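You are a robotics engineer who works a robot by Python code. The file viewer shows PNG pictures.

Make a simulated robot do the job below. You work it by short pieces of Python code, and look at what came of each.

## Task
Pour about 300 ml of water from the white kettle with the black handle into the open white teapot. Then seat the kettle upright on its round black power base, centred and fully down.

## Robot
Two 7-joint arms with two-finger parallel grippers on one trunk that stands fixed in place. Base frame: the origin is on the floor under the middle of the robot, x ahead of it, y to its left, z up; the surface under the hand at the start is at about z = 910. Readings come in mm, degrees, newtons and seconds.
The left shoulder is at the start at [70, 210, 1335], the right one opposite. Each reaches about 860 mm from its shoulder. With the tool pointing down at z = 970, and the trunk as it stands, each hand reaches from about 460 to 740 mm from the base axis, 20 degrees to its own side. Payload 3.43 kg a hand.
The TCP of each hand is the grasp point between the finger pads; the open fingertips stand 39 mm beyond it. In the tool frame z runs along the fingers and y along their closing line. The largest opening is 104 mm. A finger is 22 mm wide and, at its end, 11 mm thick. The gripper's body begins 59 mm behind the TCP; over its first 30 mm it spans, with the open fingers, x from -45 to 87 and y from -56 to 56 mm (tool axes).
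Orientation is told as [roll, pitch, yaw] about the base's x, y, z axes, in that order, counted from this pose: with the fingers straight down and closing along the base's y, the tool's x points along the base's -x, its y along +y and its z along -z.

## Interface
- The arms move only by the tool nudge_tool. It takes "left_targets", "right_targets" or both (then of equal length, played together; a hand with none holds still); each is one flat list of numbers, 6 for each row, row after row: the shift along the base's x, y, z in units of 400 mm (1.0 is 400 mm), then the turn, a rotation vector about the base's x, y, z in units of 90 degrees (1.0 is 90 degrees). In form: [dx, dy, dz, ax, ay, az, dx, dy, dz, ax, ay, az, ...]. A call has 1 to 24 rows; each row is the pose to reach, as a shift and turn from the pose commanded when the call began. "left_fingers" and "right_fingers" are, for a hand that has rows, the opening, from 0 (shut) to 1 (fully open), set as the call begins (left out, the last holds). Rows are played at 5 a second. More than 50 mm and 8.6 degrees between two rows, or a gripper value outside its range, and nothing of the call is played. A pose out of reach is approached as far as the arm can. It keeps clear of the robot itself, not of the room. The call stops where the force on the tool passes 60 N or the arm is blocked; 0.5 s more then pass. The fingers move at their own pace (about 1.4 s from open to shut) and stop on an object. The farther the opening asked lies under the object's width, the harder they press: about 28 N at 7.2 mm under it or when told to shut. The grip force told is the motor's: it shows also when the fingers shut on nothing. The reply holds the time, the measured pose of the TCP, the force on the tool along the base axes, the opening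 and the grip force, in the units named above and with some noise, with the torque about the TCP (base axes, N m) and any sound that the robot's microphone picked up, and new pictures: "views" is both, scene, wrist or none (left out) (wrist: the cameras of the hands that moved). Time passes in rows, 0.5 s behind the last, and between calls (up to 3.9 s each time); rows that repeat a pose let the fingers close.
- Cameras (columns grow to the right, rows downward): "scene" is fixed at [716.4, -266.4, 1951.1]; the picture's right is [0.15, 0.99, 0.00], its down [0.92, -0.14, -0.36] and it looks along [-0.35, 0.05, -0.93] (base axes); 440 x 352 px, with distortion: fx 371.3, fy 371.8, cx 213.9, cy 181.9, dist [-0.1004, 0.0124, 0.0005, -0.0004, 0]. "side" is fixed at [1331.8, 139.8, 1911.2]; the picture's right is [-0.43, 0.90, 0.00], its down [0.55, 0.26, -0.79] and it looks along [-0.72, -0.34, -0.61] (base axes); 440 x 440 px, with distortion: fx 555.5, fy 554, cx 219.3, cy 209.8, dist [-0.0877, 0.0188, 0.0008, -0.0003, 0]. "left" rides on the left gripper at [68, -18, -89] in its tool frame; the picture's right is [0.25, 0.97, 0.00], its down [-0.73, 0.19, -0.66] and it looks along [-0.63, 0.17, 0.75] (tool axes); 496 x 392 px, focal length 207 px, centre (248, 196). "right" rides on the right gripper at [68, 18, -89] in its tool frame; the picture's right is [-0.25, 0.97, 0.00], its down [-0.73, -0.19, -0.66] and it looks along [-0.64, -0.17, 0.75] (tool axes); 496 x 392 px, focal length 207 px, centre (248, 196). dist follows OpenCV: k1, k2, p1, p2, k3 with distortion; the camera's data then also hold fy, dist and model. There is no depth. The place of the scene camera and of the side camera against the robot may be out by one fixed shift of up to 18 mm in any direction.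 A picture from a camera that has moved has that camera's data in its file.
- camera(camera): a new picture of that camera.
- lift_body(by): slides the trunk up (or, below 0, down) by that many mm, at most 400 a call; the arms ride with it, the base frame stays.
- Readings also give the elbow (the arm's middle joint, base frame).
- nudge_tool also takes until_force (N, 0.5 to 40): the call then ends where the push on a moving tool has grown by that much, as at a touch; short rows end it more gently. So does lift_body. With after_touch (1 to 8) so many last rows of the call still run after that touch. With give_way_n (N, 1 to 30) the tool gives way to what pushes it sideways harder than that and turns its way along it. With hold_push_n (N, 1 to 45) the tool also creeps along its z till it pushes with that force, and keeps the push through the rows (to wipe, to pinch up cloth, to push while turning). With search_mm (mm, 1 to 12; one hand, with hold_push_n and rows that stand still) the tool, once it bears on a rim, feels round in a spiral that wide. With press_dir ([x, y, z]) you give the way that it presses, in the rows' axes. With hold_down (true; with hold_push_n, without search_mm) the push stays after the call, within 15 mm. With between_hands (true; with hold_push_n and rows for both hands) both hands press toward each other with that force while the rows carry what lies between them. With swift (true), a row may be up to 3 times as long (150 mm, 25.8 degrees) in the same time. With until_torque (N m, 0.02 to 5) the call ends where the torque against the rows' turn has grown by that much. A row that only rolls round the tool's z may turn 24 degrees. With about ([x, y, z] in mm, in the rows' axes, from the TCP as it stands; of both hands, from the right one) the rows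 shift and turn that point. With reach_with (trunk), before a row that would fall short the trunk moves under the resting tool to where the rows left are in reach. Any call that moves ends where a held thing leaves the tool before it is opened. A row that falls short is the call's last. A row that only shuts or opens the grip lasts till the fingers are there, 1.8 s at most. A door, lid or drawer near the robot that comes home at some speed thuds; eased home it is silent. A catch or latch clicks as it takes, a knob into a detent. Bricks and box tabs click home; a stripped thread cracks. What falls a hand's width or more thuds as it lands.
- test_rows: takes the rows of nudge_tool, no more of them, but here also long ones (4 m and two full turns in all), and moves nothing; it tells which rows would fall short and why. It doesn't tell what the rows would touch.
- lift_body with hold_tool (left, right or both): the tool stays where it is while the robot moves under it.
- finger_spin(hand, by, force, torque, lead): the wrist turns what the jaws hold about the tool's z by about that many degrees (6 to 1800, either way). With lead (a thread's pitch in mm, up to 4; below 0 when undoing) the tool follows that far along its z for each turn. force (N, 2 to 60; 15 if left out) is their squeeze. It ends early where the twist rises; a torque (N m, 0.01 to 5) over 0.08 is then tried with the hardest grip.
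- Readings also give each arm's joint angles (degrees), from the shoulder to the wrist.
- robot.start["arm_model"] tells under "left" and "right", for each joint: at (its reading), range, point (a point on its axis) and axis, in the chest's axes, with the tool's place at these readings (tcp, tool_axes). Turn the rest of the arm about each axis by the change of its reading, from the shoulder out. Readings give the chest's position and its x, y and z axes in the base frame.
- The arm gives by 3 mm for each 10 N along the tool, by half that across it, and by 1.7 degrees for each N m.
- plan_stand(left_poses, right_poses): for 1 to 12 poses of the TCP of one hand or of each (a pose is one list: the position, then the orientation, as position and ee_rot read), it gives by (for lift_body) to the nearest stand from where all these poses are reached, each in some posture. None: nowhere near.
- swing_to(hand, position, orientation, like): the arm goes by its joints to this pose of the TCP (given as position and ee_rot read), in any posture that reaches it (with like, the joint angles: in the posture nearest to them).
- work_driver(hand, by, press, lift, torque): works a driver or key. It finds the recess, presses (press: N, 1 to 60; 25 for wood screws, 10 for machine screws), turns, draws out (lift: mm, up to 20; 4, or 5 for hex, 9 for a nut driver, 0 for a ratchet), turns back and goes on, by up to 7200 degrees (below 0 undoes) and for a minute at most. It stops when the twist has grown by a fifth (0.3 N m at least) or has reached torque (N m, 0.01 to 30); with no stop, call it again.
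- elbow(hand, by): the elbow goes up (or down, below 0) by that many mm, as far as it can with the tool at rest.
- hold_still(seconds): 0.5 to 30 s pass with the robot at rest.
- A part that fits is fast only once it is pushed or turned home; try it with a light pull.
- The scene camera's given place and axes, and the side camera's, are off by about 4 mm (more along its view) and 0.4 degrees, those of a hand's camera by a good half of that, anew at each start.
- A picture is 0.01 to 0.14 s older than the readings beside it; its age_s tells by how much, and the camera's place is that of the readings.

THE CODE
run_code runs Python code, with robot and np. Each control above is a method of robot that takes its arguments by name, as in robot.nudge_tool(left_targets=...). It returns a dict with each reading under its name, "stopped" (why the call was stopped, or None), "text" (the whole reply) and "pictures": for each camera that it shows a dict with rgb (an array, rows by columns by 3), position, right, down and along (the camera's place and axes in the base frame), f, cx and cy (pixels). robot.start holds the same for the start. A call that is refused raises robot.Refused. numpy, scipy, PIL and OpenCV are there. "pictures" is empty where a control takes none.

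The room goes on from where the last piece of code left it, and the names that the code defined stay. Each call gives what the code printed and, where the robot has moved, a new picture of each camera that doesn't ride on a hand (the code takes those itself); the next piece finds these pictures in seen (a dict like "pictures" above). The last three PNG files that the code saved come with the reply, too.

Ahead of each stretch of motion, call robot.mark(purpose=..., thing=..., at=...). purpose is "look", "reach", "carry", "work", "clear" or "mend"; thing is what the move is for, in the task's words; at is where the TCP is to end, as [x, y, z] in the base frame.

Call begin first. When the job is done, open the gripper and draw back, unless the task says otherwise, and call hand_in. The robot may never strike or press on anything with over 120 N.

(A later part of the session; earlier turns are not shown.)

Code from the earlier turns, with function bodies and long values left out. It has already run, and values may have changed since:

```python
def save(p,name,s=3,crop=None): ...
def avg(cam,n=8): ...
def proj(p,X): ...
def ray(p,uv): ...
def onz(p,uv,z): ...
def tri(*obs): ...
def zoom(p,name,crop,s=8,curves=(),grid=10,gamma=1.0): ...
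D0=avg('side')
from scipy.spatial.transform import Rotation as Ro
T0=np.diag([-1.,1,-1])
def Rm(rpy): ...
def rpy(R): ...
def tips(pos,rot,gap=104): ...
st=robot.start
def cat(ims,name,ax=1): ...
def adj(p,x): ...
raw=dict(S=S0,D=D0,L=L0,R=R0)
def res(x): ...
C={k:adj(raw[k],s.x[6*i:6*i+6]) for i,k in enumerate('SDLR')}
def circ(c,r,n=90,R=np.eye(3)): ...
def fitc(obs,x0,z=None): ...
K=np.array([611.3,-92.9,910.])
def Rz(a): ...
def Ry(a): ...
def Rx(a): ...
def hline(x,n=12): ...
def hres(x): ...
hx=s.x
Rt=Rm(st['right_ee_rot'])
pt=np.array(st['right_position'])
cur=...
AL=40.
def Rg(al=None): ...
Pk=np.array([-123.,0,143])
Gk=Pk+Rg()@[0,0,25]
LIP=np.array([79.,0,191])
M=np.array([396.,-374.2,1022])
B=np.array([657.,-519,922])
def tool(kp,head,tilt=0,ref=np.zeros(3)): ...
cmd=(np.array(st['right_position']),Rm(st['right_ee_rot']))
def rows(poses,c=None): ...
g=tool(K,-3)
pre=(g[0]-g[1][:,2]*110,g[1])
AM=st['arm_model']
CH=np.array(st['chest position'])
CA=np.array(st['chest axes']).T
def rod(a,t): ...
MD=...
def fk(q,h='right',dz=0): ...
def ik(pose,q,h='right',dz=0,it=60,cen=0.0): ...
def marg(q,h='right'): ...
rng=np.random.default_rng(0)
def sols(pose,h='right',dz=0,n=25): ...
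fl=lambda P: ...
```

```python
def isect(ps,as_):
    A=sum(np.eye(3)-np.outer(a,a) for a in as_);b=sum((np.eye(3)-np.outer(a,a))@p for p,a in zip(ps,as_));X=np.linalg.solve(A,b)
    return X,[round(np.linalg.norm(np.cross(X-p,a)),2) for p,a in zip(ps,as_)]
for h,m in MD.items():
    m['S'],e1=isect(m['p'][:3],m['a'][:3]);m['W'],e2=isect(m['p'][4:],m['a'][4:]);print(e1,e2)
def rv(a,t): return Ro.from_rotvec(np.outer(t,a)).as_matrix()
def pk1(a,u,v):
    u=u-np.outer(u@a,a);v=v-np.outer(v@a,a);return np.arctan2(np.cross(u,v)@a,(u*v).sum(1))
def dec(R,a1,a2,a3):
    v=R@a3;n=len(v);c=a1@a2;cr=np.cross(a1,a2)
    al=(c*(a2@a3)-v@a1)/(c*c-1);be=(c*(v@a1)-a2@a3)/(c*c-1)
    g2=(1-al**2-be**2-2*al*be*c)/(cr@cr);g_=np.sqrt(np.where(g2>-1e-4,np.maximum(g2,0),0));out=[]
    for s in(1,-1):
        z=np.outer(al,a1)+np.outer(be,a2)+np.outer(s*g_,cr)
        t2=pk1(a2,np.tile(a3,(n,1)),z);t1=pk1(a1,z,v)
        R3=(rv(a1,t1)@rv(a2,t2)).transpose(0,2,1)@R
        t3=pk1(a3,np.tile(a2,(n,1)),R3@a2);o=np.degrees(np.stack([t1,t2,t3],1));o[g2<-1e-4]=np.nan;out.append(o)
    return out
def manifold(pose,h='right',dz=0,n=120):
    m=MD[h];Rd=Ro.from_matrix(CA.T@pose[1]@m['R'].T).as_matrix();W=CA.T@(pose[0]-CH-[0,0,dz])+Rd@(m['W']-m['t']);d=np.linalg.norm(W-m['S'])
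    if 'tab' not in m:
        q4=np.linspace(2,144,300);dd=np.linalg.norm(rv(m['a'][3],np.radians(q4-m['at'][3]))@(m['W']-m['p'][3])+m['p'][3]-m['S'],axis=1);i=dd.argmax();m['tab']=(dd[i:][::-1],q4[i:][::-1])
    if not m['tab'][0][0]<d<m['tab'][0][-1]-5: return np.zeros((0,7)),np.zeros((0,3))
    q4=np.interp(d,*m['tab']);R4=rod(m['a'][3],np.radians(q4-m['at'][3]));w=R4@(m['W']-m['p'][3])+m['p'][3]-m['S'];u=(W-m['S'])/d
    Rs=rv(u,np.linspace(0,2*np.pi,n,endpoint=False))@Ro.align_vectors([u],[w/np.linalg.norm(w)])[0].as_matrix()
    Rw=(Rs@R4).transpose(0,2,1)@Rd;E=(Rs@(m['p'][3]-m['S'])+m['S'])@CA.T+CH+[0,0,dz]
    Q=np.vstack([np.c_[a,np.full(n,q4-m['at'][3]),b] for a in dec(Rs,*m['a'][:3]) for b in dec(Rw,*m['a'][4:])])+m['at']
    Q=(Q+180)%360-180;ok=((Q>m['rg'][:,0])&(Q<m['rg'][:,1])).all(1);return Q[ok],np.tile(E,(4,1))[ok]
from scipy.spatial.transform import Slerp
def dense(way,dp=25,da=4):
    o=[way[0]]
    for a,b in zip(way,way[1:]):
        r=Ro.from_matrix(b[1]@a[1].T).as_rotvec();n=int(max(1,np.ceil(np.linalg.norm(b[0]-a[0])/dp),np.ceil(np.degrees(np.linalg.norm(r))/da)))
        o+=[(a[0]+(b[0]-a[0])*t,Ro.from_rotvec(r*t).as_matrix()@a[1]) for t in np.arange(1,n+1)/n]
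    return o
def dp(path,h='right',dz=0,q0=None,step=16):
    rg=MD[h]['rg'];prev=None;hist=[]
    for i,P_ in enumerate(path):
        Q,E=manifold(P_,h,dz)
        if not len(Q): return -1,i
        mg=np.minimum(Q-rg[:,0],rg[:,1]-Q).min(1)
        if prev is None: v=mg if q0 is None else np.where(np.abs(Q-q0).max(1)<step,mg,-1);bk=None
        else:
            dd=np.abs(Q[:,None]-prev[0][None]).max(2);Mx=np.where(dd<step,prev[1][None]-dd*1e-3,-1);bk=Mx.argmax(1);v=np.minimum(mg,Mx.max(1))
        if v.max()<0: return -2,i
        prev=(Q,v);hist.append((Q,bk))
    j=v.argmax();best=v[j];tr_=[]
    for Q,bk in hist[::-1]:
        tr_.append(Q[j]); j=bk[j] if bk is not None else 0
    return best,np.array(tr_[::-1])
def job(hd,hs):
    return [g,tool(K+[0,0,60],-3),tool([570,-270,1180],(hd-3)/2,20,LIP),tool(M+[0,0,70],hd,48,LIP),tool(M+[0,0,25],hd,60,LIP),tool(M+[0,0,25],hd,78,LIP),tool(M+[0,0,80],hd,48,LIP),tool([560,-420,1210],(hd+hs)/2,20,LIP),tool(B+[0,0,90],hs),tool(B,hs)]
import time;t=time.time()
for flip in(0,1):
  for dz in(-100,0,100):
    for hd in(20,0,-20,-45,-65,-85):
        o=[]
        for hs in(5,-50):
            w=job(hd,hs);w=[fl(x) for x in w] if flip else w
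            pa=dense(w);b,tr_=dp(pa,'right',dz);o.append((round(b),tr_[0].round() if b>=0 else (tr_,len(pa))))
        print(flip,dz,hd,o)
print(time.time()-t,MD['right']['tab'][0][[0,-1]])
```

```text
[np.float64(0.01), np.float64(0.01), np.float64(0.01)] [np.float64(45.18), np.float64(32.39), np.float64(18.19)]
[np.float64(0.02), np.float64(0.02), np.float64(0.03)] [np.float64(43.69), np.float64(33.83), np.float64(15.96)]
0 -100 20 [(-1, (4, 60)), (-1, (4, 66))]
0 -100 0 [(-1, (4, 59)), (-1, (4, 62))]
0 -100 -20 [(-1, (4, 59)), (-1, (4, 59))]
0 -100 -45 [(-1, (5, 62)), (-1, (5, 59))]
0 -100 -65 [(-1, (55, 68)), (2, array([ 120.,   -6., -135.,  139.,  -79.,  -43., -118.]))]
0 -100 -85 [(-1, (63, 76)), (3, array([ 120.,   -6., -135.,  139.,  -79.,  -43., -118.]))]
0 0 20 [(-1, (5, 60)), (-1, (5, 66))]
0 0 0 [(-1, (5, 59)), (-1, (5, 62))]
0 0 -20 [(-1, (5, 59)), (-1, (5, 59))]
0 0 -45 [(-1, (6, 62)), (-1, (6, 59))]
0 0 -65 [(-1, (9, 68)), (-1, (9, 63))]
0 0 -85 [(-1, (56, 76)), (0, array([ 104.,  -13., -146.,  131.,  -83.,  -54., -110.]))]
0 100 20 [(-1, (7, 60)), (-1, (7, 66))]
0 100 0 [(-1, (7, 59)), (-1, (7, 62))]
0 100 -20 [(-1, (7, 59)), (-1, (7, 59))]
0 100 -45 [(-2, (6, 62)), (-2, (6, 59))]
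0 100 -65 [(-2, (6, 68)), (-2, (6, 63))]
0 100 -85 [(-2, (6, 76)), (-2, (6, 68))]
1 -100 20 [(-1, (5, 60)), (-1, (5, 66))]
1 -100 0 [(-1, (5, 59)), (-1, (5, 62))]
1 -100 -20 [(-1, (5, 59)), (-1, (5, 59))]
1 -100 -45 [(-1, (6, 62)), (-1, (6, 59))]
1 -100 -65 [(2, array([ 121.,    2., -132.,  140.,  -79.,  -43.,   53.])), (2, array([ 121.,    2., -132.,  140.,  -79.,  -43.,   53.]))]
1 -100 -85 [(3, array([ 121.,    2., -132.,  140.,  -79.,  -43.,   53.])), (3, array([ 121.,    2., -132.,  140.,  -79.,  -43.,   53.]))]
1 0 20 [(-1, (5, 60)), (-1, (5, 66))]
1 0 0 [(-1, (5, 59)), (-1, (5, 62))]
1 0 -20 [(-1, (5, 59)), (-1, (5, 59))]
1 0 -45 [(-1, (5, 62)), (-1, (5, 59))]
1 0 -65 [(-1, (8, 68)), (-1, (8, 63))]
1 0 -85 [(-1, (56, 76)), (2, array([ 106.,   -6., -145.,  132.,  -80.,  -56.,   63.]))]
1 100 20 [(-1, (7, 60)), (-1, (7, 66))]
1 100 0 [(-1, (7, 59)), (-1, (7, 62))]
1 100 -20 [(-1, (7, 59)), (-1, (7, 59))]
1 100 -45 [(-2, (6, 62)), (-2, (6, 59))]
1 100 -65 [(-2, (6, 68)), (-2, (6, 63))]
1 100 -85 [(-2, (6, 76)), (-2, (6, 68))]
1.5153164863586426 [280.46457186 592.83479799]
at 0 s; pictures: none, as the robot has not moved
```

```python
for h,m in MD.items():
    m['W'],e=isect(m['p'][5:],m['a'][5:]);print(e)
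    m['q5']=np.linspace(-83.9,83.9,700);m['q4']=np.linspace(2,144,143)
    m['R5']=rv(m['a'][4],np.radians(m['q5']-m['at'][4]));m['w5']=m['R5']@(m['W']-m['p'][4])+m['p'][4]
    R4=rv(m['a'][3],np.radians(m['q4']-m['at'][3]))
    m['dd']=np.linalg.norm(np.einsum('aij,bj->bai',R4,m['w5']-m['p'][3])+m['p'][3]-m['S'],axis=2);print(m['dd'].min(),m['dd'].max())
def manifold(pose,h='right',dz=0):
    m=MD[h];Rd=Ro.from_matrix(CA.T@pose[1]@m['R'].T).as_matrix();W=CA.T@(pose[0]-CH-[0,0,dz])+Rd@(m['W']-m['t']);d=np.linalg.norm(W-m['S'])
    dd=m['dd'];i,j=np.nonzero((dd[:,:-1]>=d)&(dd[:,1:]<d));nil=np.zeros((0,7)),np.zeros((0,3))
    if not len(i): return nil
    q4=m['q4'][j]+(dd[i,j]-d)/(dd[i,j]-dd[i,j+1]);q5=m['q5'][i];R4=rv(m['a'][3],np.radians(q4-m['at'][3]))
    w=np.einsum('nij,nj->ni',R4,m['w5'][i]-m['p'][3])+m['p'][3]-m['S'];w/=np.linalg.norm(w,axis=1)[:,None]
    R45=R4@m['R5'][i];v=np.einsum('nji,nj->ni',R45,w);u=Rd.T@(W-m['S'])/d
    a1,a2=m['a'][5:];c=a1@a2;cr=np.cross(a1,a2)
    al=(c*(a2@u)-v@a1)/(c*c-1);be=(c*(v@a1)-a2@u)/(c*c-1);g2=(1-al**2-be**2-2*al*be*c)/(cr@cr);k=g2>0
    if not k.any(): return nil
    Qs=[];Es=[]
    for s in(1,-1):
        z=np.outer(al[k],a1)+np.outer(be[k],a2)+np.outer(s*np.sqrt(g2[k]),cr)
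        t7=pk1(a2,np.tile(u,(k.sum(),1)),z);t6=pk1(a1,z,v[k]);Rs=Rd@(R45[k]@rv(a1,t6)@rv(a2,t7)).transpose(0,2,1)
        for a in dec(Rs,*m['a'][:3]):
            Qs.append(np.c_[a+m['at'][:3],q4[k],q5[k],np.degrees(t6)+m['at'][5],np.degrees(t7)+m['at'][6]]);Es.append((Rs@(m['p'][3]-m['S'])+m['S'])@CA.T+CH+[0,0,dz])
    Q=(np.vstack(Qs)+180)%360-180;E=np.vstack(Es);ok=((Q>m['rg'][:,0])&(Q<m['rg'][:,1])).all(1);Q=Q[ok];E=E[ok]
    _,ii=np.unique((Q/5).round(),axis=0,return_index=True);return Q[ii],E[ii]
Q,E=manifold(g);print(len(Q),fk(Q[5])[0],g[0])
for flip in(0,1):
  for dz in(-100,0,100):
    for hd in(20,0,-20,-45,-65,-85):
        o=[]
        for hs in(5,-50):
            w=job(hd,hs);w=[fl(x) for x in w] if flip else w
            pa=dense(w);b,tr_=dp(pa,'right',dz);o.append((round(b),tr_[0].round().tolist() if b>=0 else (tr_,len(pa))))
        print(flip,dz,hd,o)
```

```text
[np.float64(0.01), np.float64(0.01)]
265.19785126334756 656.7405056387583
[np.float64(0.01), np.float64(0.01)]
265.2099536317341 656.8724361155679
100 [ 507.62646739  -87.42222815 1036.92920854] [ 507.59343237  -87.46496909 1036.93030976]
0 -100 20 [(-1, (7, 60)), (-1, (7, 66))]
0 -100 0 [(-1, (7, 59)), (-1, (7, 62))]
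0 -100 -20 [(-1, (7, 59)), (-1, (7, 59))]
0 -100 -45 [(-1, (12, 62)), (-1, (12, 59))]
0 -100 -65 [(-1, (54, 68)), (5, [122.0, -2.0, -132.0, 133.0, -72.0, -40.0, -132.0])]
0 -100 -85 [(-1, (62, 76)), (5, [122.0, -2.0, -132.0, 133.0, -72.0, -40.0, -132.0])]
0 0 20 [(-1, (7, 60)), (-1, (7, 66))]
0 0 0 [(-1, (7, 59)), (-1, (7, 62))]
0 0 -20 [(-1, (7, 59)), (-1, (7, 59))]
0 0 -45 [(-1, (8, 62)), (-1, (8, 59))]
0 0 -65 [(-1, (18, 68)), (-1, (18, 63))]
0 0 -85 [(-1, (58, 76)), (7, [105.0, -7.0, -140.0, 124.0, -76.0, -51.0, -127.0])]
0 100 20 [(-1, (11, 60)), (-1, (11, 66))]
0 100 0 [(-1, (10, 59)), (-1, (10, 62))]
0 100 -20 [(-1, (10, 59)), (-1, (10, 59))]
0 100 -45 [(-1, (10, 62)), (-1, (10, 59))]
0 100 -65 [(-1, (19, 68)), (-1, (19, 63))]
0 100 -85 [(-1, (58, 76)), (6, [86.0, -0.0, -137.0, 109.0, -75.0, -64.0, -142.0])]
1 -100 20 [(-1, (7, 60)), (-1, (7, 66))]
1 -100 0 [(-1, (7, 59)), (-1, (7, 62))]
1 -100 -20 [(-1, (7, 59)), (-1, (7, 59))]
1 -100 -45 [(-1, (12, 62)), (-1, (12, 59))]
1 -100 -65 [(3, [122.0, -2.0, -132.0, 133.0, -72.0, -40.0, 48.0]), (5, [122.0, -2.0, -132.0, 133.0, -72.0, -40.0, 48.0])]
1 -100 -85 [(7, [122.0, -2.0, -132.0, 133.0, -72.0, -40.0, 48.0]), (5, [122.0, -2.0, -132.0, 133.0, -72.0, -40.0, 48.0])]
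1 0 20 [(-1, (7, 60)), (-1, (7, 66))]
1 0 0 [(-1, (7, 59)), (-1, (7, 62))]
1 0 -20 [(-1, (7, 59)), (-1, (7, 59))]
1 0 -45 [(-1, (8, 62)), (-1, (8, 59))]
1 0 -65 [(-1, (18, 68)), (-1, (18, 63))]
1 0 -85 [(-1, (58, 76)), (7, [105.0, -7.0, -140.0, 124.0, -76.0, -51.0, 53.0])]
1 100 20 [(-2, (10, 60)), (-2, (10, 66))]
1 100 0 [(-1, (10, 59)), (-1, (10, 62))]
1 100 -20 [(-1, (10, 59)), (-1, (10, 59))]
1 100 -45 [(-1, (10, 62)), (-1, (10, 59))]
1 100 -65 [(-1, (19, 68)), (-1, (19, 63))]
1 100 -85 [(-1, (58, 76)), (6, [86.0, -0.0, -138.0, 109.0, -75.0, -64.0, 38.0])]
at 0 s; pictures: none, as the robot has not moved
```

```python
print('wall foot',onz(C['S'],(9,229),0).round(),onz(C['S'],(188,43),0).round(),onz(C['S'],(60,278),0).round())
def job2(hd,hs):
    return [pre,g,tool(K+[0,0,40],-3),tool([625,-200,1020],0),tool([600,-400,1060],hd*.3,5),tool([480,-530,1060],hd*.65,20),tool(M+Rz(hd)@[-30,0,85],hd,45,LIP),tool(M+[0,0,25],hd,60,LIP),tool(M+[0,0,25],hd,78,LIP),tool(M+Rz(hd)@[-30,0,85],hd,45,LIP),tool([480,-560,1040],(hd+hs)/2,20),tool(B+[0,0,70],hs),tool(B,hs)]
pre=(g[0]-g[1][:,2]*60+[0,0,40],g[1])
for flip in(0,1):
  for dz in(0,50,100):
    for hd in(20,40,60,80,100):
        o=[]
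        for hs in(15,):
            w=job2(hd,hs);w=[fl(x) for x in w] if flip else w
            pa=dense(w);b,tr_=dp(pa,'right',dz);o.append((round(b),tr_[0].round().tolist() if b>=0 else (tr_,len(pa))))
        print(flip,dz,hd,o)
```

```text
wall foot [   77. -1327.     0.] [-1034.  -183.     0.] [  384. -1040.     0.]
0 0 20 [(-2, (16, 78))]
0 0 40 [(-2, (16, 74))]
0 0 60 [(-2, (16, 77))]
0 0 80 [(-2, (15, 83))]
0 0 100 [(-2, (15, 91))]
0 50 20 [(-2, (19, 78))]
0 50 40 [(-2, (13, 74))]
0 50 60 [(-2, (13, 77))]
0 50 80 [(-2, (13, 83))]
0 50 100 [(-2, (13, 91))]
0 100 20 [(-2, (13, 78))]
0 100 40 [(-2, (13, 74))]
0 100 60 [(-2, (13, 77))]
0 100 80 [(-2, (13, 83))]
0 100 100 [(-2, (13, 91))]
1 0 20 [(1, [124.0, -19.0, -141.0, 141.0, -72.0, -42.0, 72.0])]
1 0 40 [(3, [124.0, -19.0, -141.0, 141.0, -72.0, -42.0, 72.0])]
1 0 60 [(-2, (30, 77))]
1 0 80 [(-2, (32, 83))]
1 0 100 [(-2, (13, 91))]
1 50 20 [(0, [111.0, -20.0, -144.0, 136.0, -82.0, -47.0, 78.0])]
1 50 40 [(-2, (13, 74))]
1 50 60 [(-2, (13, 77))]
1 50 80 [(-2, (13, 83))]
1 50 100 [(-2, (13, 91))]
1 100 20 [(-2, (11, 78))]
1 100 40 [(-2, (11, 74))]
1 100 60 [(-2, (11, 77))]
1 100 80 [(-2, (11, 83))]
1 100 100 [(-2, (11, 91))]
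at 0 s; pictures: none, as the robot has not moved
```

```python
for h,m in MD.items():
    m['q5']=np.linspace(-83.9,83.9,2500)
    m['R5']=rv(m['a'][4],np.radians(m['q5']-m['at'][4]));m['w5']=m['R5']@(m['W']-m['p'][4])+m['p'][4]
    R4=rv(m['a'][3],np.radians(m['q4']-m['at'][3]))
    m['dd']=np.linalg.norm(np.einsum('aij,bj->bai',R4,m['w5']-m['p'][3])+m['p'][3]-m['S'],axis=2)
def show(P_,h='right',dz=0,sep=22):
    Q,E=manifold(P_,h,dz);out=[]
    for i in np.argsort(Q[:,6]):
        if all(np.abs(Q[i]-o)[3:].max()>sep for o in out): out.append(Q[i]);print('   ',Q[i].round(),E[i].round())
pa=dense(job2(60,15))
for i in(4,10,13,16,22,30,38):
    print(i,pa[i][0].round(),rpy(pa[i][1]).round());show(pa[i],dz=100,sep=28)
```

```text
4 [ 508.  -87. 1037.] [ -0. -50.  -3.]
    [  76.   10. -120.  108.  -84.  -71. -155.] [ 410. -247. 1336.]
    [ -4. -23. -14. 112.  44. -49. -45.] [  77.  -64. 1110.]
    [ 12.   8. -53. 109.  72. -62. -19.] [ 162. -234. 1091.]
    [  48.   22. -108.  108.   84.  -82.   26.] [ 316. -319. 1202.]
    [  54.   27. -112.  111.   58.  -84.   55.] [ 329. -343. 1231.]
    [  55.   30. -108.  112.   29.  -84.   79.] [ 329. -361. 1244.]
    [  55.   31. -100.  113.   -2.  -84.  102.] [ 328. -367. 1247.]
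    [ 54.  30. -93. 112. -30. -84. 124.] [ 331. -360. 1245.]
    [ 54.  26. -88. 110. -60. -84. 150.] [ 340. -338. 1243.]
10 [ 517. -162. 1124.] [  0. -50.  -1.]
    [  84.   30. -110.  125.  -84.  -67. -168.] [ 389. -361. 1390.]
    [ 50.  37. -95. 125.  83. -86.  12.] [ 298. -397. 1236.]
    [ 35.  38. -73. 126.  53. -85.  24.] [ 247. -404. 1195.]
    [ 24.  35. -53. 127.  24. -84.  37.] [ 208. -395. 1164.]
    [ 16.  29. -34. 127.  -7. -84.  52.] [ 182. -368. 1136.]
    [ 13.  21. -19. 127. -37. -84.  66.] [ 173. -328. 1115.]
    [ 13.  11.  -6. 126. -67. -85.  79.] [ 179. -272. 1102.]
13 [ 520. -223. 1152.] [ -0. -50.   2.]
    [ 21.  26. -40. 129.  83. -90. -37.] [ 208. -346. 1137.]
    [ 11.  13. -19. 129.  53. -88. -32.] [ 167. -276. 1099.]
    [  8.  -2.  -1. 130.  23. -88. -25.] [ 147. -194. 1087.]
    [ 10. -16.  17. 130.  -7. -88. -18.] [ 155. -117. 1101.]
    [ 47.  47. -49. 129. -84. -63. 143.] [ 272. -453. 1271.]
    [  83.   52. -102.  129.  -54.  -61.  148.] [ 309. -471. 1397.]
    [ 110.   37. -146.  130.  -26.  -60.  154.] [ 353. -412. 1511.]
    [111. -21. 147. 129.  46. -61. 171.] [ 394.  -97. 1531.]
16 [ 518. -291. 1166.] [ -0. -48.   7.]
    [  18.   18.  -11.  127.   83. -104.  -69.] [ 202. -311. 1120.]
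    [  17.   -0.    9.  127.   53. -102.  -65.] [ 200. -212. 1103.]
    [  22.  -16.   29.  128.   23. -101.  -60.] [ 221. -125. 1124.]
    [ 24.  46.  -8. 127. -84. -49. 111.] [ 197. -463. 1220.]
    [ 43.  65. -48. 127. -55. -46. 115.] [ 198. -523. 1325.]
    [  99.   67. -123.  128.  -27.  -44.  119.] [ 232. -526. 1443.]
    [-57. 131.  14. 128.   2. -44. 124.] [ 288. -471. 1539.]
    [115.   4. 147. 127.  61. -47. 133.] [ 400. -253. 1562.]
22 [ 512. -429. 1195.] [  0. -45.  18.]
    [ 16.  55.  17. 107. -84. -21.  78.] [ 149. -507. 1255.]
    [ 11.  78.  -7. 110. -53. -11.  86.] [ 114. -555. 1362.]
    [-33. 100.  12. 112. -23.  -5.  96.] [ 131. -558. 1476.]
    [-33. 121. -13. 112.   7.  -4. 106.] [ 190. -518. 1565.]
    [-45. 140. -29. 111.  38.  -7. 115.] [ 273. -448. 1604.]
    [120.  23. 133. 109.  68. -15. 124.] [ 355. -369. 1578.]
30 [ 422. -563. 1212.] [ -1. -27.  42.]
    [ 36.  85. -22.  79. -84.  14.  42.] [ 116. -562. 1417.]
    [ -7. 102.  -8.  87. -53.  30.  56.] [ 108. -557. 1503.]
    [-13. 115. -23.  90. -25.  36.  69.] [ 129. -537. 1562.]
    [-25. 126. -35.  91.   8.  38.  85.] [ 175. -506. 1602.]
    [142.  45. 135.  89.  36.  35.  99.] [ 229. -477. 1608.]
    [128.  38. 122.  85.  64.  26. 112.] [ 287. -450. 1583.]
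38 [ 294. -551. 1191.] [-0. -5. 60.]
    [ 49. 100. -51. 106. -84.  10.  39.] [  55. -563. 1473.]
    [  7. 115. -34. 109. -54.  18.  46.] [  77. -540. 1569.]
    [-13. 130. -40. 111. -23.  23.  54.] [ 138. -495. 1636.]
    [151.  38. 130. 112.   6.  24.  63.] [ 214. -448. 1656.]
    [134.  29. 117. 111.  36.  22.  71.] [ 295. -405. 1630.]
    [114.  23. 102. 108.  67.  15.  79.] [ 360. -376. 1556.]
at 0 s; pictures: none, as the robot has not moved
```

```python
def rbody(z): return 78-(z-8)*(78-59.5)/(195-8)
def design(al,L=63):
    Hk=hline(hx,60);Hk=Hk[(Hk[:,2]>95)&(Hk[:,0]<-85)];R=Rg(al)
    T=Hk+R@[-11,0,L];gap=-T[:,0]-np.sqrt(rbody(T[:,2])**2-10**2);i=np.where(gap>0)[0]
    i=i[-1] if len(i) else gap.argmax()
    return Hk[i],Hk[i]+R@[0,0,L-39],T[i],gap[i]
def job(hd,hs):
    return [pre,g,tool(K+[0,0,40],-3),tool([620,-180,990],-35,5),tool([540,-330,1150],hd*.8,28,LIP),tool(M+Rz(hd)@[-20,0,70],hd,48,LIP),tool(M+[0,0,25],hd,60,LIP),tool(M+[0,0,25],hd,78,LIP),tool(M+[0,0,80],hd,48,LIP),tool([560,-420,1190],(hd+hs)/2,25,LIP),tool(B+[0,0,90],hs),tool(B,hs)]
t=time.time()
for AL in(42,50,58):
  Pk,Gk,Tk,gp=design(AL);print(AL,Pk.round(),Gk.round(),Tk.round(),round(gp,1))
  g=tool(K,-3);pre=(g[0]-g[1][:,2]*50+[0,0,60],g[1])
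  for dz in(-200,-100,0):
    for fn,hd,hs,flip in((job,-85,-50,0),(job,-100,-50,0),(job2,45,10,1),(job2,70,10,1)):
        w=fn(hd,hs);w=[fl(x) for x in w] if flip else w
        pa=dense(w);b,tr_=dp(pa,'right',dz,step=20)
        print('  ',dz,hd,round(b),(tr_[5].round().tolist(),tr_.min(0).round().tolist(),tr_.max(0).round().tolist()) if b>=0 else (tr_,len(pa)))
print(time.time()-t)
```

```text
42 [-120.    0.  163.] [-102.    0.  146.] [-66.   0. 129.] 0.2
   -200 -85 -2 (67, 73)
   -200 -100 -2 (60, 76)
   -200 45 -2 (28, 75)
   -200 70 -2 (28, 81)
   -100 -85 4 ([133.0, -7.0, -142.0, 132.0, -52.0, -34.0, -139.0], [124.0, -8.0, -143.0, 100.0, -79.0, -34.0, -168.0], [159.0, 60.0, -122.0, 139.0, -39.0, 56.0, -100.0])
   -100 -100 4 ([133.0, -7.0, -142.0, 132.0, -52.0, -34.0, -139.0], [124.0, -8.0, -143.0, 92.0, -79.0, -34.0, -168.0], [161.0, 61.0, -121.0, 139.0, -39.0, 49.0, -94.0])
   -100 45 -2 (29, 75)
   -100 70 -2 (30, 81)
   0 -85 4 ([111.0, -6.0, -141.0, 126.0, -67.0, -47.0, -133.0], [110.0, -13.0, -143.0, 97.0, -79.0, -47.0, -162.0], [150.0, 66.0, -117.0, 139.0, -55.0, 42.0, -93.0])
   0 -100 4 ([111.0, -6.0, -141.0, 126.0, -67.0, -47.0, -133.0], [110.0, -13.0, -143.0, 97.0, -80.0, -47.0, -162.0], [150.0, 68.0, -118.0, 139.0, -56.0, 35.0, -87.0])
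   0 45 -2 (31, 75)
   0 70 -2 (32, 81)
50 [-114.    0.  171.] [-99.   0. 152.] [-66.   0. 130.] 0.3
   -200 -85 -2 (63, 72)
   -200 -100 -2 (60, 76)
   -200 45 -2 (27, 74)
   -200 70 -2 (27, 81)
   -100 -85 -2 (67, 72)
   -100 -100 -2 (71, 76)
   -100 45 -2 (28, 74)
   -100 70 -2 (29, 81)
   0 -85 2 ([115.0, 1.0, -138.0, 124.0, -57.0, -37.0, -149.0], [113.0, -2.0, -144.0, 94.0, -74.0, -37.0, -170.0], [146.0, 71.0, -122.0, 135.0, -50.0, 46.0, -99.0])
   0 -100 2 ([115.0, 1.0, -138.0, 124.0, -57.0, -37.0, -149.0], [113.0, -2.0, -144.0, 94.0, -75.0, -37.0, -170.0], [147.0, 75.0, -121.0, 135.0, -50.0, 38.0, -90.0])
   0 45 -2 (30, 74)
   0 70 -2 (32, 81)
58 [-108.    0.  175.] [-96.   0. 155.] [-66.   0. 128.] 0.2
   -200 -85 -2 (58, 72)
   -200 -100 -2 (60, 76)
   -200 45 -2 (24, 73)
   -200 70 -2 (25, 81)
   -100 -85 -2 (65, 72)
   -100 -100 -2 (70, 76)
   -100 45 -2 (26, 73)
   -100 70 -2 (28, 81)
   0 -85 -2 (67, 72)
   0 -100 -2 (71, 76)
   0 45 -2 (28, 73)
   0 70 -2 (31, 81)
16.24746298789978
at 0 s; pictures: none, as the robot has not moved
```

```python
def design2(al,zP):
    Hk=hline(hx,60);Hk=Hk[(Hk[:,2]>80)&(Hk[:,0]<-110)];P_=Hk[np.abs(Hk[:,2]-zP).argmin()];R=Rg(al)
    Ls=np.linspace(45,80,351);T=P_+R@[-11,0,0]+np.outer(Ls,R[:,2]);gap=-T[:,0]-np.sqrt(rbody(T[:,2])**2-10**2);i=np.abs(gap).argmin()
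    return P_,P_+R@[0,0,Ls[i]-39],T[i],Ls[i]
def job3(hd,hs):
    return [pre,g,tool(K+[0,0,35],-3),tool([635,-200,960],2),tool([640,-350,975],15),tool([590,-480,1040],hd*.5,3),tool([470,-550,1055],hd*.8,22),tool(M+Rz(hd)@[-30,0,70],hd,45,LIP),tool(M+[0,0,25],hd,60,LIP),tool(M+[0,0,25],hd,78,LIP),tool(M+Rz(hd)@[-30,0,70],hd,45,LIP),tool([480,-560,1050],(hd+hs)/2,20),tool(B+[0,0,70],hs),tool(B,hs)]
def follow(pa,q,dz,cen=0):
    o=[]
    for P_ in pa:
        q,e=ik(P_,q,'right',dz,14 if cen else 30,cen);o.append(np.r_[q,e])
    return np.array(o)
for AL in(34,38,42):
  Pk,Gk,Tk,Lk=design2(AL,148);print(AL,Pk.round(),Gk.round(),Tk.round(),round(Lk,1))
  g=tool(K,-3);pre=(g[0]-g[1][:,2]*90,g[1])
  for hd in(45,65,85):
        pa=dense(job3(hd,15));b,tr_=dp(pa,'right',105,step=20)
        print('  ',hd,round(b),(tr_[4].round().tolist(),tr_.min(0).round().tolist(),tr_.max(0).round().tolist()) if b>=0 else (tr_,len(pa)))
        for cen in(0,.1):
            o=follow(pa,[44,32,-85,130,-10,-100,100],105,cen);print('       ',o.min(0).round(),o.max(0).round(3))
```

```text
34 [-123.    0.  148.] [-104.    0.  136.] [-66.   0. 123.] 61.3
   45 11 ([-3.0, -8.0, -28.0, 111.0, 47.0, -46.0, -27.0], [-39.0, -10.0, -53.0, 70.0, -65.0, -64.0, -53.0], [23.0, 136.0, 12.0, 130.0, 73.0, 38.0, 99.0])
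        [  52.   25. -147.   71.  -84. -104.   48.    0.] [152.698 108.373 -57.114 130.249  29.291  23.492 158.773   0.472]
        [  23.   25. -147.   71.  -84. -104.   48.    0.] [152.345 111.671 -28.401 130.243  26.197  24.398 147.917   0.573]
   65 -2 (36, 78)
        [  53.   25. -147.   64.  -84. -104.   24.    0.] [153.427  95.513 -83.895 130.249  29.291  45.093 158.773   0.304]
        [  46.   25. -147.   55.  -84. -104.   17.    0.] [149.272  95.569 -71.955 130.243  26.197  34.572 147.917   0.305]
   85 -2 (34, 86)
        [  53.   25. -147.   36.  -84. -104.   -5.    0.] [ 1.37853e+02  8.45620e+01 -9.37980e+01  1.30249e+02  2.92910e+01
  7.33510e+01  1.58773e+02  1.05000e-01]
        [  50.   25. -147.   37.  -84. -104.   -1.    0.] [134.42   85.22  -91.239 130.243  26.197  72.598 147.917   0.165]
38 [-123.    0.  148.] [-104.    0.  133.] [-66.   0. 118.] 63.1
   45 11 ([61.0, 29.0, -113.0, 113.0, 14.0, -85.0, 97.0], [-43.0, 23.0, -130.0, 68.0, -71.0, -102.0, 55.0], [74.0, 135.0, 17.0, 131.0, 23.0, 37.0, 106.0])
        [  49.   29. -147.   71.  -84. -102.   48.    0.] [155.461 106.25  -46.042 130.737   4.11   20.838 125.659   0.509]
        [ -66.   29. -106.   75.  -84. -102.   47.    0.] [ 72.596 138.56   13.583 130.733  39.665  27.597 125.903   0.782]
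   65 -2 (36, 78)
        [  49.   29. -147.   61.  -84. -102.   25.    0.] [153.204  94.544 -83.678 130.737   4.11   35.943 125.659   0.302]
        [  48.   29. -147.   56.  -84. -102.   19.    0.] [149.715  94.56  -78.114 130.733  -2.305  30.28  125.903   0.313]
   85 -2 (74, 86)
        [  49.   29. -147.   42.  -84. -102.    2.    0.] [ 1.37932e+02  8.30510e+01 -8.36780e+01  1.30737e+02  1.45940e+01
  6.38210e+01  1.25659e+02  2.00000e-03]
        [  48.   29. -147.   41.  -84. -102.    1.    0.] [ 1.34019e+02  8.38680e+01 -8.32470e+01  1.30733e+02 -6.78000e-01
  6.38800e+01  1.25903e+02  1.10000e-02]
42 [-123.    0.  148.] [-103.    0.  130.] [-67.   0. 112.] 65.3
   45 9 ([49.0, 30.0, -83.0, 112.0, -37.0, -83.0, 123.0], [-46.0, 14.0, -83.0, 67.0, -74.0, -101.0, 52.0], [49.0, 138.0, 19.0, 130.0, -30.0, 35.0, 123.0])
        [   7.   28. -147.   70.  -84. -100.   44.    0.] [157.291 109.096  17.5   130.67   -7.956  16.464 101.616   0.519]
        [ -66.   29.  -88.   74.  -84. -100.   45.    0.] [ 49.17  140.937  14.401 130.669  34.854  28.008 112.21    0.625]
   65 -2 (37, 78)
        [   8.   28. -147.   58.  -84. -100.   20.    0.] [151.157  93.556  11.932 130.67   -1.68   24.2   101.616   0.321]
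        [   8.   29. -147.   57.  -84. -100.   20.    0.] [147.044  93.535  -2.468 130.669  -8.05   23.424 102.458   0.313]
   85 -2 (51, 86)
        [   8.   28. -147.   34.  -84. -100.   -7.    0.] [1.37001e+02 8.12610e+01 9.58000e+00 1.30670e+02 7.39900e+00 5.44150e+01
 1.01616e+02 6.00000e-03]
        [   8.   29. -147.   42.  -84. -100.    1.    0.] [ 1.33117e+02  8.22450e+01 -3.22900e+00  1.30669e+02 -7.64100e+00
  5.50750e+01  1.02458e+02  1.30000e-02]
at 0 s; pictures: none, as the robot has not moved
```

```python
AL=38;Pk,Gk,Tk,Lk=design2(AL,148);g=tool(K,-3);pre=(g[0]-g[1][:,2]*90,g[1])
def best(P_,dz=105):
    Q,E=manifold(P_,'right',dz);rg=MD['right']['rg'];o=[]
    for k in((Q[:,1]<90)&(Q[:,2]<20),(Q[:,1]>90)&(Q[:,0]<90)):
        if k.any():
            mg=np.minimum(Q[k]-rg[:,0],rg[:,1]-Q[k]).min(1);o.append((round(mg.max()),Q[k][mg.argmax()].round().astype(int).tolist()))
        else: o.append(None)
    return o
for hd in(-90,-60,-30,0,30,60,75,90,105,120,135):
    for tl_,hz in((25,170),(45,75),(60,25),(75,25)):
        print(hd,tl_,best(tool(M+[0,0,hz],hd,tl_,LIP)))
```

```text
-90 25 [(15, [124, 6, -132, 126, -67, 17, -75]), None]
-90 45 [(14, [115, 31, -123, 130, -69, 5, -87]), None]
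-90 60 [(15, [107, 52, -113, 129, -69, 5, -104]), (10, [-56, 137, 39, 129, -47, 6, -103])]
-90 75 [(20, [111, 68, -113, 124, -64, 18, -121]), (19, [-46, 120, 32, 125, -44, 20, -119])]
-60 25 [None, None]
-60 45 [None, None]
-60 60 [(3, [127, 49, -143, 141, -52, 4, -130]), (4, [-45, 143, 17, 140, -32, 2, -132])]
-60 75 [(18, [123, 66, -128, 126, -65, 26, -150]), (17, [-48, 118, 37, 127, -56, 27, -149])]
-30 25 [None, None]
-30 45 [None, None]
-30 60 [None, None]
-30 75 [None, None]
0 25 [None, None]
0 45 [None, None]
0 60 [(0, [138, 76, -145, 144, -81, 7, 152]), (2, [-33, 145, -18, 142, -22, 1, 146])]
0 75 [(4, [131, 60, -143, 126, -80, 26, 145]), (17, [-41, 128, 21, 127, -67, 27, 145])]
30 25 [None, (11, [88, 124, -84, 133, -67, 13, 73])]
30 45 [None, (9, [-15, 138, -48, 135, -7, 2, 90])]
30 60 [None, (12, [-19, 113, -1, 132, -68, 5, 106])]
30 75 [None, (15, [-40, 132, 15, 124, -67, 19, 113])]
60 25 [None, (35, [30, 112, -52, 102, -49, 37, 38])]
60 45 [None, (32, [2, 113, -29, 112, -52, 17, 51])]
60 60 [None, (26, [-25, 120, -4, 118, -57, 6, 67])]
60 75 [None, (14, [-41, 133, 15, 121, -69, 9, 83])]
75 25 [None, (35, [-10, 112, -22, 86, -47, 50, 22])]
75 45 [None, (32, [-17, 114, -13, 101, -52, 23, 34])]
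75 60 [(2, [134, 76, -144, 109, -82, 0, 44]), (27, [-31, 120, 2, 112, -57, 8, 49])]
75 75 [(0, [132, 57, -147, 119, -84, 0, 66]), (15, [-41, 132, 16, 120, -69, 3, 68])]
90 25 [(0, [122, 66, -146, 56, -84, 51, -19]), (26, [-40, 121, -5, 71, -42, 63, 10])]
90 45 [(6, [130, 75, -141, 86, -78, 18, 8]), (30, [-34, 117, 4, 91, -54, 28, 18])]
90 60 [(5, [128, 72, -139, 103, -79, 1, 27]), (26, [-38, 121, 9, 105, -57, 8, 32])]
90 75 [(2, [131, 58, -145, 117, -82, -5, 50]), (16, [-42, 131, 17, 118, -68, -2, 52])]
105 25 [(0, [90, 59, -147, 25, 82, 113, 111]), (12, [-54, 132, -14, 62, -2, 76, 28])]
105 45 [(9, [120, 65, -138, 76, -75, 24, -8]), (20, [-46, 126, 6, 83, -45, 37, 8])]
105 60 [(9, [124, 67, -138, 97, -74, 2, 11]), (23, [-43, 124, 12, 100, -53, 10, 18])]
105 75 [(4, [130, 59, -143, 116, -79, -9, 35]), (18, [-42, 129, 20, 117, -66, -6, 37])]
120 25 [None, (0, [-66, 138, -8, 48, 2, 85, 22])]
120 45 [(10, [114, 56, -136, 67, -74, 28, -22]), (13, [-53, 134, 7, 76, -41, 43, -2])]
120 60 [(12, [119, 63, -133, 93, -72, 3, -3]), (19, [-47, 128, 15, 97, -50, 13, 5])]
120 75 [(7, [128, 61, -139, 115, -77, -12, 19]), (19, [-43, 128, 23, 116, -63, -9, 21])]
135 25 [None, None]
135 45 [(10, [110, 48, -136, 60, -74, 33, -36]), (7, [-59, 140, 12, 71, -42, 46, -15])]
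135 60 [(14, [117, 59, -133, 91, -68, 5, -16]), (15, [-51, 132, 17, 94, -47, 14, -7])]
135 75 [(11, [126, 62, -136, 115, -72, -14, 3]), (21, [-45, 125, 27, 116, -61, -11, 5])]
at 0 s; pictures: none, as the robot has not moved
```

```python
from scipy.interpolate import PchipInterpolator,CubicSpline
RGk=Rg(38)@Rz(180)      # hand camera on the upper side
def tool(kp,head,tilt=0,ref=np.zeros(3)):
    R=Rz(head)@Ry(tilt); return np.array(kp,float)+R@(Gk-ref), R@RGk
def tl5(s): return tool(s[:3],s[3],s[4],LIP)
def s5(kp,head,tilt=0): return np.r_[np.array(kp)+Rz(head)@Ry(tilt)@LIP,head,tilt]
KP=np.vstack([circ([0,0,z],rbody(z),36) for z in(0,25,50,100,150,195)]+[circ([0,0,0],40,12),[LIP],hline(hx)[::6]+[-10,0,-8],[Rz(a)@[r,0,20] for a in(116,126) for r in(90,110,128)]])
TP=[(np.array([396,-374,968.]),69)]+[(p,6) for p in circ(M,43,16)]+[(np.array(p,float),r) for p,r in(([498,-445,1020],9),([485,-436,1000],11),([473,-428,965],16),([340,-335,1003],11),([318,-320,1005],11),([303,-310,985],11),([315,-318,955],11))]
def seg(a,b,n=8): return np.linspace(a,b,n)
def leftpts(dz):
    f=fk(st['left_joint angles'],'left',dz);p=np.array(st['left_position'])+[0,0,dz]
    return [(x,12) for x in seg(p+[0,-57,-35],p+[0,-57,60],5)]+[(p+[x,y,85],28) for x,y in((0,-30),(20,0),(-65,-18))]+[(f[2][5],52),(f[2][4],55)]
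def clear(P_,q,dz):
    R=P_[1]@RGk.T;kp=(KP-Gk)@R.T+P_[0]
    ct=min(np.linalg.norm(kp-c,axis=1).min()-r for c,r in TP)
    f=fk(q,'right',dz);J=f[2];arm=np.vstack([seg(J[1],J[3]),seg(J[3],J[4]),seg(J[4],J[5],3),seg(J[5],P_[0]-P_[1][:,2]*80,4)])
    cl=min(np.linalg.norm(arm-c,axis=1).min()-r-55 for c,r in leftpts(dz))
    return round(ct),round(kp[:,2].min()-910),round(cl)
def spl(keys,n,ease=True):
    keys=np.array(keys,float);tp=np.array([tl5(k)[0] for k in keys])
    d=np.r_[0,np.cumsum(np.sqrt((np.diff(tp,axis=0)**2).sum(1)+(4*np.diff(keys[:,3:],axis=0)**2*4).sum(1)))]
    u=np.arange(1,n+1)/n
    if ease: u=u*u*(3-2*u)
    return PchipInterpolator(d,keys)(u*d[-1])
g=tool(K,-3);pre=(g[0]-g[1][:,2]*75+[0,0,35],g[1])
show(pre,dz=100,sep=8);
keys=[s5(K,-3),s5(K+[0,0,40],-3),s5([610,-200,1020],-20,5),[550,-360,1185,-52,22],[440,-385,1135,-80,36],[396,-365,1085,-90,46],[396,-365,1047,-90,60],[396,-365,1047,-90,78],[396,-365,1085,-90,46],[460,-420,1170,-75,35],[620,-520,1215,-50,15],s5(B+[0,0,60],-45),s5(B,-45)]
ss=spl(keys,60,False);pa=[tl5(s) for s in ss]
o=follow(pa,[85,1,-135,109,-76,-65,36],100,.1)
for s_,P_,q in list(zip(ss,pa,o))[::2]: print(s_.round(),q[:7].round(),round(q[7],3),round(marg(q[:7])),clear(P_,q[:7],100))
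```

```text
[  85.   17. -143.  133.   48. -103.  -85.] [ 411. -294. 1380.]
    [  80.   22. -134.  133.   38. -103.  -84.] [ 399. -321. 1356.]
    [  74.   26. -125.  133.   28. -103.  -84.] [ 383. -343. 1330.]
    [  68.   29. -115.  133.   18. -103.  -84.] [ 364. -360. 1302.]
    [  60.   32. -104.  133.    8. -103.  -84.] [ 342. -371. 1272.]
    [  53.   33.  -93.  133.   -2. -103.  -84.] [ 320. -375. 1243.]
    [  46.   32.  -83.  133.  -11. -103.  -84.] [ 299. -374. 1217.]
    [  39.   31.  -73.  133.  -20. -103.  -83.] [ 277. -368. 1192.]
    [  33.   29.  -63.  133.  -29. -103.  -83.] [ 255. -357. 1169.]
    [  27.   26.  -54.  133.  -37. -103.  -83.] [ 235. -341. 1148.]
    [  21.   21.  -45.  133.  -47. -103.  -83.] [ 212. -318. 1127.]
    [  17.   17.  -38.  133.  -56. -103.  -83.] [ 195. -295. 1113.]
    [  13.   10.  -28.  133.  -67. -103.  -83.] [ 174. -259. 1098.]
    [  10.    4.  -21.  133.  -77. -103.  -83.] [ 160. -224. 1090.]
[ 690.  -97. 1126.   -3.    0.] [  90.   -4. -140.  113.  -83.  -61.   51.] 0.0 1 (209, 25, 25)
[ 691. -109. 1160.   -4.    0.] [  98.   -8. -143.  119.  -80.  -56.   57.] 0.0 4 (199, 59, -11)
[ 696. -161. 1187.  -10.    2.] [ 105.   -5. -143.  124.  -77.  -49.   57.] 0.0 4 (169, 87, -15)
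[ 699. -219. 1202.  -18.    4.] [ 110.    1. -142.  124.  -74.  -42.   54.] 0.0 5 (141, 102, -14)
[ 691. -260. 1203.  -25.    7.] [ 112.    4. -140.  124.  -73.  -35.   55.] 0.0 7 (118, 103, -16)
[ 656. -299. 1199.  -33.   11.] [ 116.    5. -140.  127.  -72.  -27.   61.] 0.0 7 (80, 102, -25)
[ 607. -333. 1194.  -41.   16.] [ 119.    6. -139.  131.  -71.  -18.   68.] 0.0 8 (42, 100, -20)
[ 559. -356. 1187.  -50.   21.] [ 122.    8. -136.  134.  -69.  -10.   74.] 0.0 10 (19, 98, -13)
[ 519. -370. 1176.  -60.   26.] [ 124.   11. -134.  132.  -68.   -2.   79.] 0.0 12 (14, 94, -11)
[ 478. -381. 1159.  -70.   30.] [ 123.   15. -132.  130.  -67.    4.   84.] 0.0 14 (17, 84, -3)
[ 440. -385. 1135.  -80.   36.] [ 122.   20. -131.  129.  -66.    7.   88.] 0.0 15 (25, 71, 19)
[ 401. -369. 1098.  -89.   43.] [ 118.   25. -128.  129.  -64.    6.   95.] 0.0 15 (30, 49, 41)
[ 396. -365. 1062.  -90.   52.] [ 115.   38. -125.  130.  -62.    4.   87.] 0.0 14 (22, 36, 97)
[ 396. -365. 1047.  -90.   63.] [ 114.   52. -121.  129.  -62.    7.   75.] 0.0 15 (11, 50, 158)
[ 396. -365. 1047.  -90.   74.] [ 114.   66. -116.  125.  -62.   17.   62.] 0.0 19 (11, 85, 207)
[ 396. -365. 1047.  -90.   78.] [ 112.   69. -112.  124.  -63.   20.   58.] 0.0 20 (11, 97, 220)
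[ 396. -365. 1054.  -90.   70.] [ 111.   62. -111.  127.  -66.   14.   67.] 0.0 17 (17, 78, 188)
[ 396. -365. 1067.  -90.   57.] [ 112.   46. -115.  130.  -69.    6.   82.] 0.0 14 (30, 53, 124)
[ 396. -365. 1083.  -90.   47.] [ 113.   32. -121.  130.  -69.    5.   93.] 0.0 14 (33, 42, 59)
[ 412. -380. 1118.  -86.   41.] [ 119.   27. -125.  130.  -69.    7.   92.] 0.0 14 (33, 64, 40)
[ 449. -411. 1162.  -77.   37.] [ 125.   27. -129.  131.  -70.    9.   81.] 0.0 13 (14, 98, 50)
[ 482. -436. 1181.  -71.   32.] [ 127.   27. -133.  131.  -71.    5.   73.] 0.0 13 (-4, 109, 58)
[ 520. -460. 1196.  -64.   27.] [ 128.   28. -137.  130.  -72.   -1.   64.] 0.0 10 (4, 116, 74)
[ 558. -484. 1207.  -57.   23.] [ 127.   31. -140.  129.  -73.   -9.   54.] 0.0 7 (10, 121, 97)
[ 596. -505. 1213.  -52.   18.] [ 125.   35. -142.  126.  -73.  -18.   45.] 0.0 5 (23, 122, 124)
[ 628. -525. 1215.  -49.   14.] [ 121.   38. -142.  120.  -74.  -26.   37.] 0.0 5 (26, 119, 148)
[ 664. -546. 1208.  -47.    8.] [ 113.   41. -139.  113.  -72.  -36.   29.] 0.0 8 (19, 109, 178)
[ 696. -565. 1195.  -46.    3.] [ 103.   44. -133.  103.  -68.  -46.   17.] 0.0 14 (58, 95, 216)
[ 712. -575. 1177.  -45.    0.] [  94.   47. -125.   97.  -62.  -52.    6.] 0.0 22 (61, 76, 245)
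[ 713. -575. 1141.  -45.    0.] [  86.   48. -119.   93.  -57.  -56.   -2.] 0.0 27 (58, 40, 247)
at 0 s; pictures: none, as the robot has not moved
```

```python
DZ=105
def sh(w): return [(p-[0,0,DZ],R) for p,R in w]
def tpose(p,head,pitch,roll): return (np.array(p,float),Rz(head)@Rg(pitch)@Rz(roll))
pre=(g[0]-g[1][:,2]*50-Rz(-3)@[45,0,0],g[1]);print(pre[0])
app=[tpose([400,-400,1310],10,65,-60),tpose([450,-350,1200],10,45,-120),tpose([440,-230,1110],0,36,-170),pre,g]
keysR=[s5(K+[0,0,35],-3),s5([625,-220,965],-3),s5([620,-330,1030],-22,5),[560,-430,1195,-55,24],[450,-410,1150,-80,38],[396,-365,1085,-90,46],[396,-365,1047,-90,60],[396,-365,1047,-90,78],[396,-365,1085,-90,46],[460,-420,1190,-75,35],[650,-530,1225,-50,12],s5(B+[0,0,60],-45),s5(B,-45)]
print(robot.test_rows(right_targets=rows(sh(app+[tl5(k) for k in keysR])))['text'])
for hd in(60,90):
    print(robot.test_rows(right_targets=rows(sh(app[:3]+job3(hd,15))))['text'])
ss=spl([s5(K,-3)]+keysR,70,False);pa=[tl5(s) for s in ss]
for cen in(0,.1):
    o=follow(pa,[55,31,-100,113,-2,-84,-78],DZ,cen)
    for s_,P_,q in list(zip(ss,pa,o))[:34:2]: print(s_.round(),q[:7].round(),round(q[7],3),round(marg(q[:7])),clear(P_,q[:7],DZ))
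```

```text
[ 423.30304121  -83.04749688 1073.94846577]
right hand would fall short: row 3, 4, 5, 6, 7, 8, 9, 10, 11, 14, 15, 16, 17, 18 (row 3: joint 1 at its end (1 is at the shoulder); short by 73.0 mm and 24.0 degrees; another posture of the arm reaches the last pose; with reach_with the robot looks for a place from which the rows are in reach)
right hand would fall short: row 3, 4, 5, 6, 7, 8, 17 (row 3: joint 1 at its end (1 is at the shoulder); short by 73.0 mm and 24.0 degrees; another posture of the arm reaches the last pose; with reach_with the robot looks for a place from which the rows are in reach)
right hand would fall short: row 3, 4, 5, 6, 7, 8, 17 (row 3: joint 1 at its end (1 is at the shoulder); short by 73.0 mm and 24.0 degrees; another posture of the arm reaches the last pose; with reach_with the robot looks for a place from which the rows are in reach)
[ 690.  -97. 1127.   -3.    0.] [ 57.  32. -99. 117.  -2. -87. -78.] 0.0 27 (208, 26, 160)
[ 692. -109. 1143.   -3.    0.] [ 54.  35. -93. 120.  -2. -87. -84.] 0.0 24 (198, 42, 146)
[ 698. -156. 1148.   -3.    0.] [ 52.  42. -90. 122.  -2. -82. -87.] 0.0 22 (167, 47, 156)
[ 703. -212. 1154.   -3.    0.] [ 45.  51. -78. 123.  -7. -74. -90.] 0.0 21 (134, 53, 179)
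[ 706. -261. 1169.   -5.    0.] [ 39.  55. -61. 124. -32. -70. -74.] 0.0 20 (106, 68, 191)
[ 707. -313. 1193.  -11.    2.] [ 54.  51. -63. 124. -84. -68. -21.] 0.002 0 (97, 93, 174)
[ 708. -356. 1212.  -19.    4.] [  92.   45. -109.  124.  -84.  -56.   13.] 0.0 0 (85, 111, 127)
[ 702. -381. 1213.  -27.    7.] [ 102.   38. -120.  123.  -84.  -47.   26.] 0.0 0 (71, 113, 103)
[ 671. -402. 1210.  -34.   11.] [ 109.   33. -127.  125.  -84.  -35.   39.] 0.0 0 (48, 112, 80)
[ 626. -419. 1205.  -43.   16.] [ 113.   30. -128.  128.  -84.  -24.   50.] 0.0 0 (31, 112, 66)
[ 580. -429. 1198.  -51.   22.] [ 116.   29. -126.  130.  -84.  -13.   58.] 0.0 0 (16, 111, 57)
[ 540. -429. 1190.  -60.   26.] [ 118.   29. -124.  129.  -83.   -4.   64.] 0.0 1 (5, 110, 51)
[ 500. -423. 1177.  -69.   31.] [ 118.   29. -122.  128.  -82.    3.   71.] 0.0 2 (-4, 104, 48)
[ 462. -414. 1158.  -77.   36.] [ 118.   31. -120.  127.  -80.    7.   78.] 0.0 4 (11, 94, 53)
[ 425. -394. 1129.  -85.   41.] [ 115.   31. -119.  128.  -77.    7.   87.] 0.0 7 (27, 75, 53)
[ 397. -366. 1090.  -90.   45.] [ 111.   31. -118.  129.  -73.    4.   94.] 0.0 11 (33, 45, 51)
[ 396. -365. 1056.  -90.   54.] [ 109.   42. -118.  130.  -68.    2.   85.] 0.0 14 (18, 34, 107)
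[ 690.  -97. 1127.   -3.    0.] [ 56.  32. -99. 117.  -3. -87. -78.] 0.0 27 (208, 26, 160)
[ 692. -109. 1143.   -3.    0.] [ 53.  35. -92. 120.  -5. -87. -82.] 0.0 24 (198, 42, 146)
[ 698. -156. 1148.   -3.    0.] [ 52.  42. -88. 122.  -6. -82. -83.] 0.0 22 (167, 47, 156)
[ 703. -212. 1154.   -3.    0.] [ 48.  51. -81. 123.  -9. -74. -85.] 0.0 21 (134, 53, 179)
[ 706. -261. 1169.   -5.    0.] [ 44.  56. -67. 124. -31. -70. -71.] 0.0 20 (106, 68, 191)
[ 707. -313. 1193.  -11.    2.] [ 57.  51. -67. 125. -82. -67. -20.] 0.0 2 (97, 93, 174)
[ 708. -356. 1212.  -19.    4.] [  94.   44. -112.  124.  -82.  -56.   13.] 0.0 2 (85, 111, 127)
[ 702. -381. 1213.  -27.    7.] [ 106.   35. -129.  123.  -78.  -45.   27.] 0.0 6 (71, 113, 102)
[ 671. -402. 1210.  -34.   11.] [ 114.   29. -136.  125.  -75.  -34.   40.] 0.0 9 (48, 112, 79)
[ 626. -419. 1205.  -43.   16.] [ 119.   25. -139.  128.  -74.  -23.   50.] 0.0 8 (31, 112, 65)
[ 580. -429. 1198.  -51.   22.] [ 123.   24. -138.  130.  -72.  -13.   58.] 0.0 9 (16, 111, 57)
[ 540. -429. 1190.  -60.   26.] [ 125.   24. -136.  130.  -71.   -3.   64.] 0.0 11 (5, 110, 51)
[ 500. -423. 1177.  -69.   31.] [ 125.   24. -134.  128.  -69.    4.   71.] 0.0 13 (-4, 104, 48)
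[ 462. -414. 1158.  -77.   36.] [ 125.   26. -132.  127.  -68.    8.   78.] 0.0 15 (11, 94, 53)
[ 425. -394. 1129.  -85.   41.] [ 122.   27. -129.  128.  -67.    8.   87.] 0.0 16 (27, 75, 53)
[ 397. -366. 1090.  -90.   45.] [ 116.   28. -127.  129.  -65.    5.   94.] 0.0 15 (33, 45, 51)
[ 396. -365. 1056.  -90.   54.] [ 114.   40. -124.  130.  -62.    3.   85.] 0.0 14 (18, 34, 107)
at 0 s; pictures: scene, side
```

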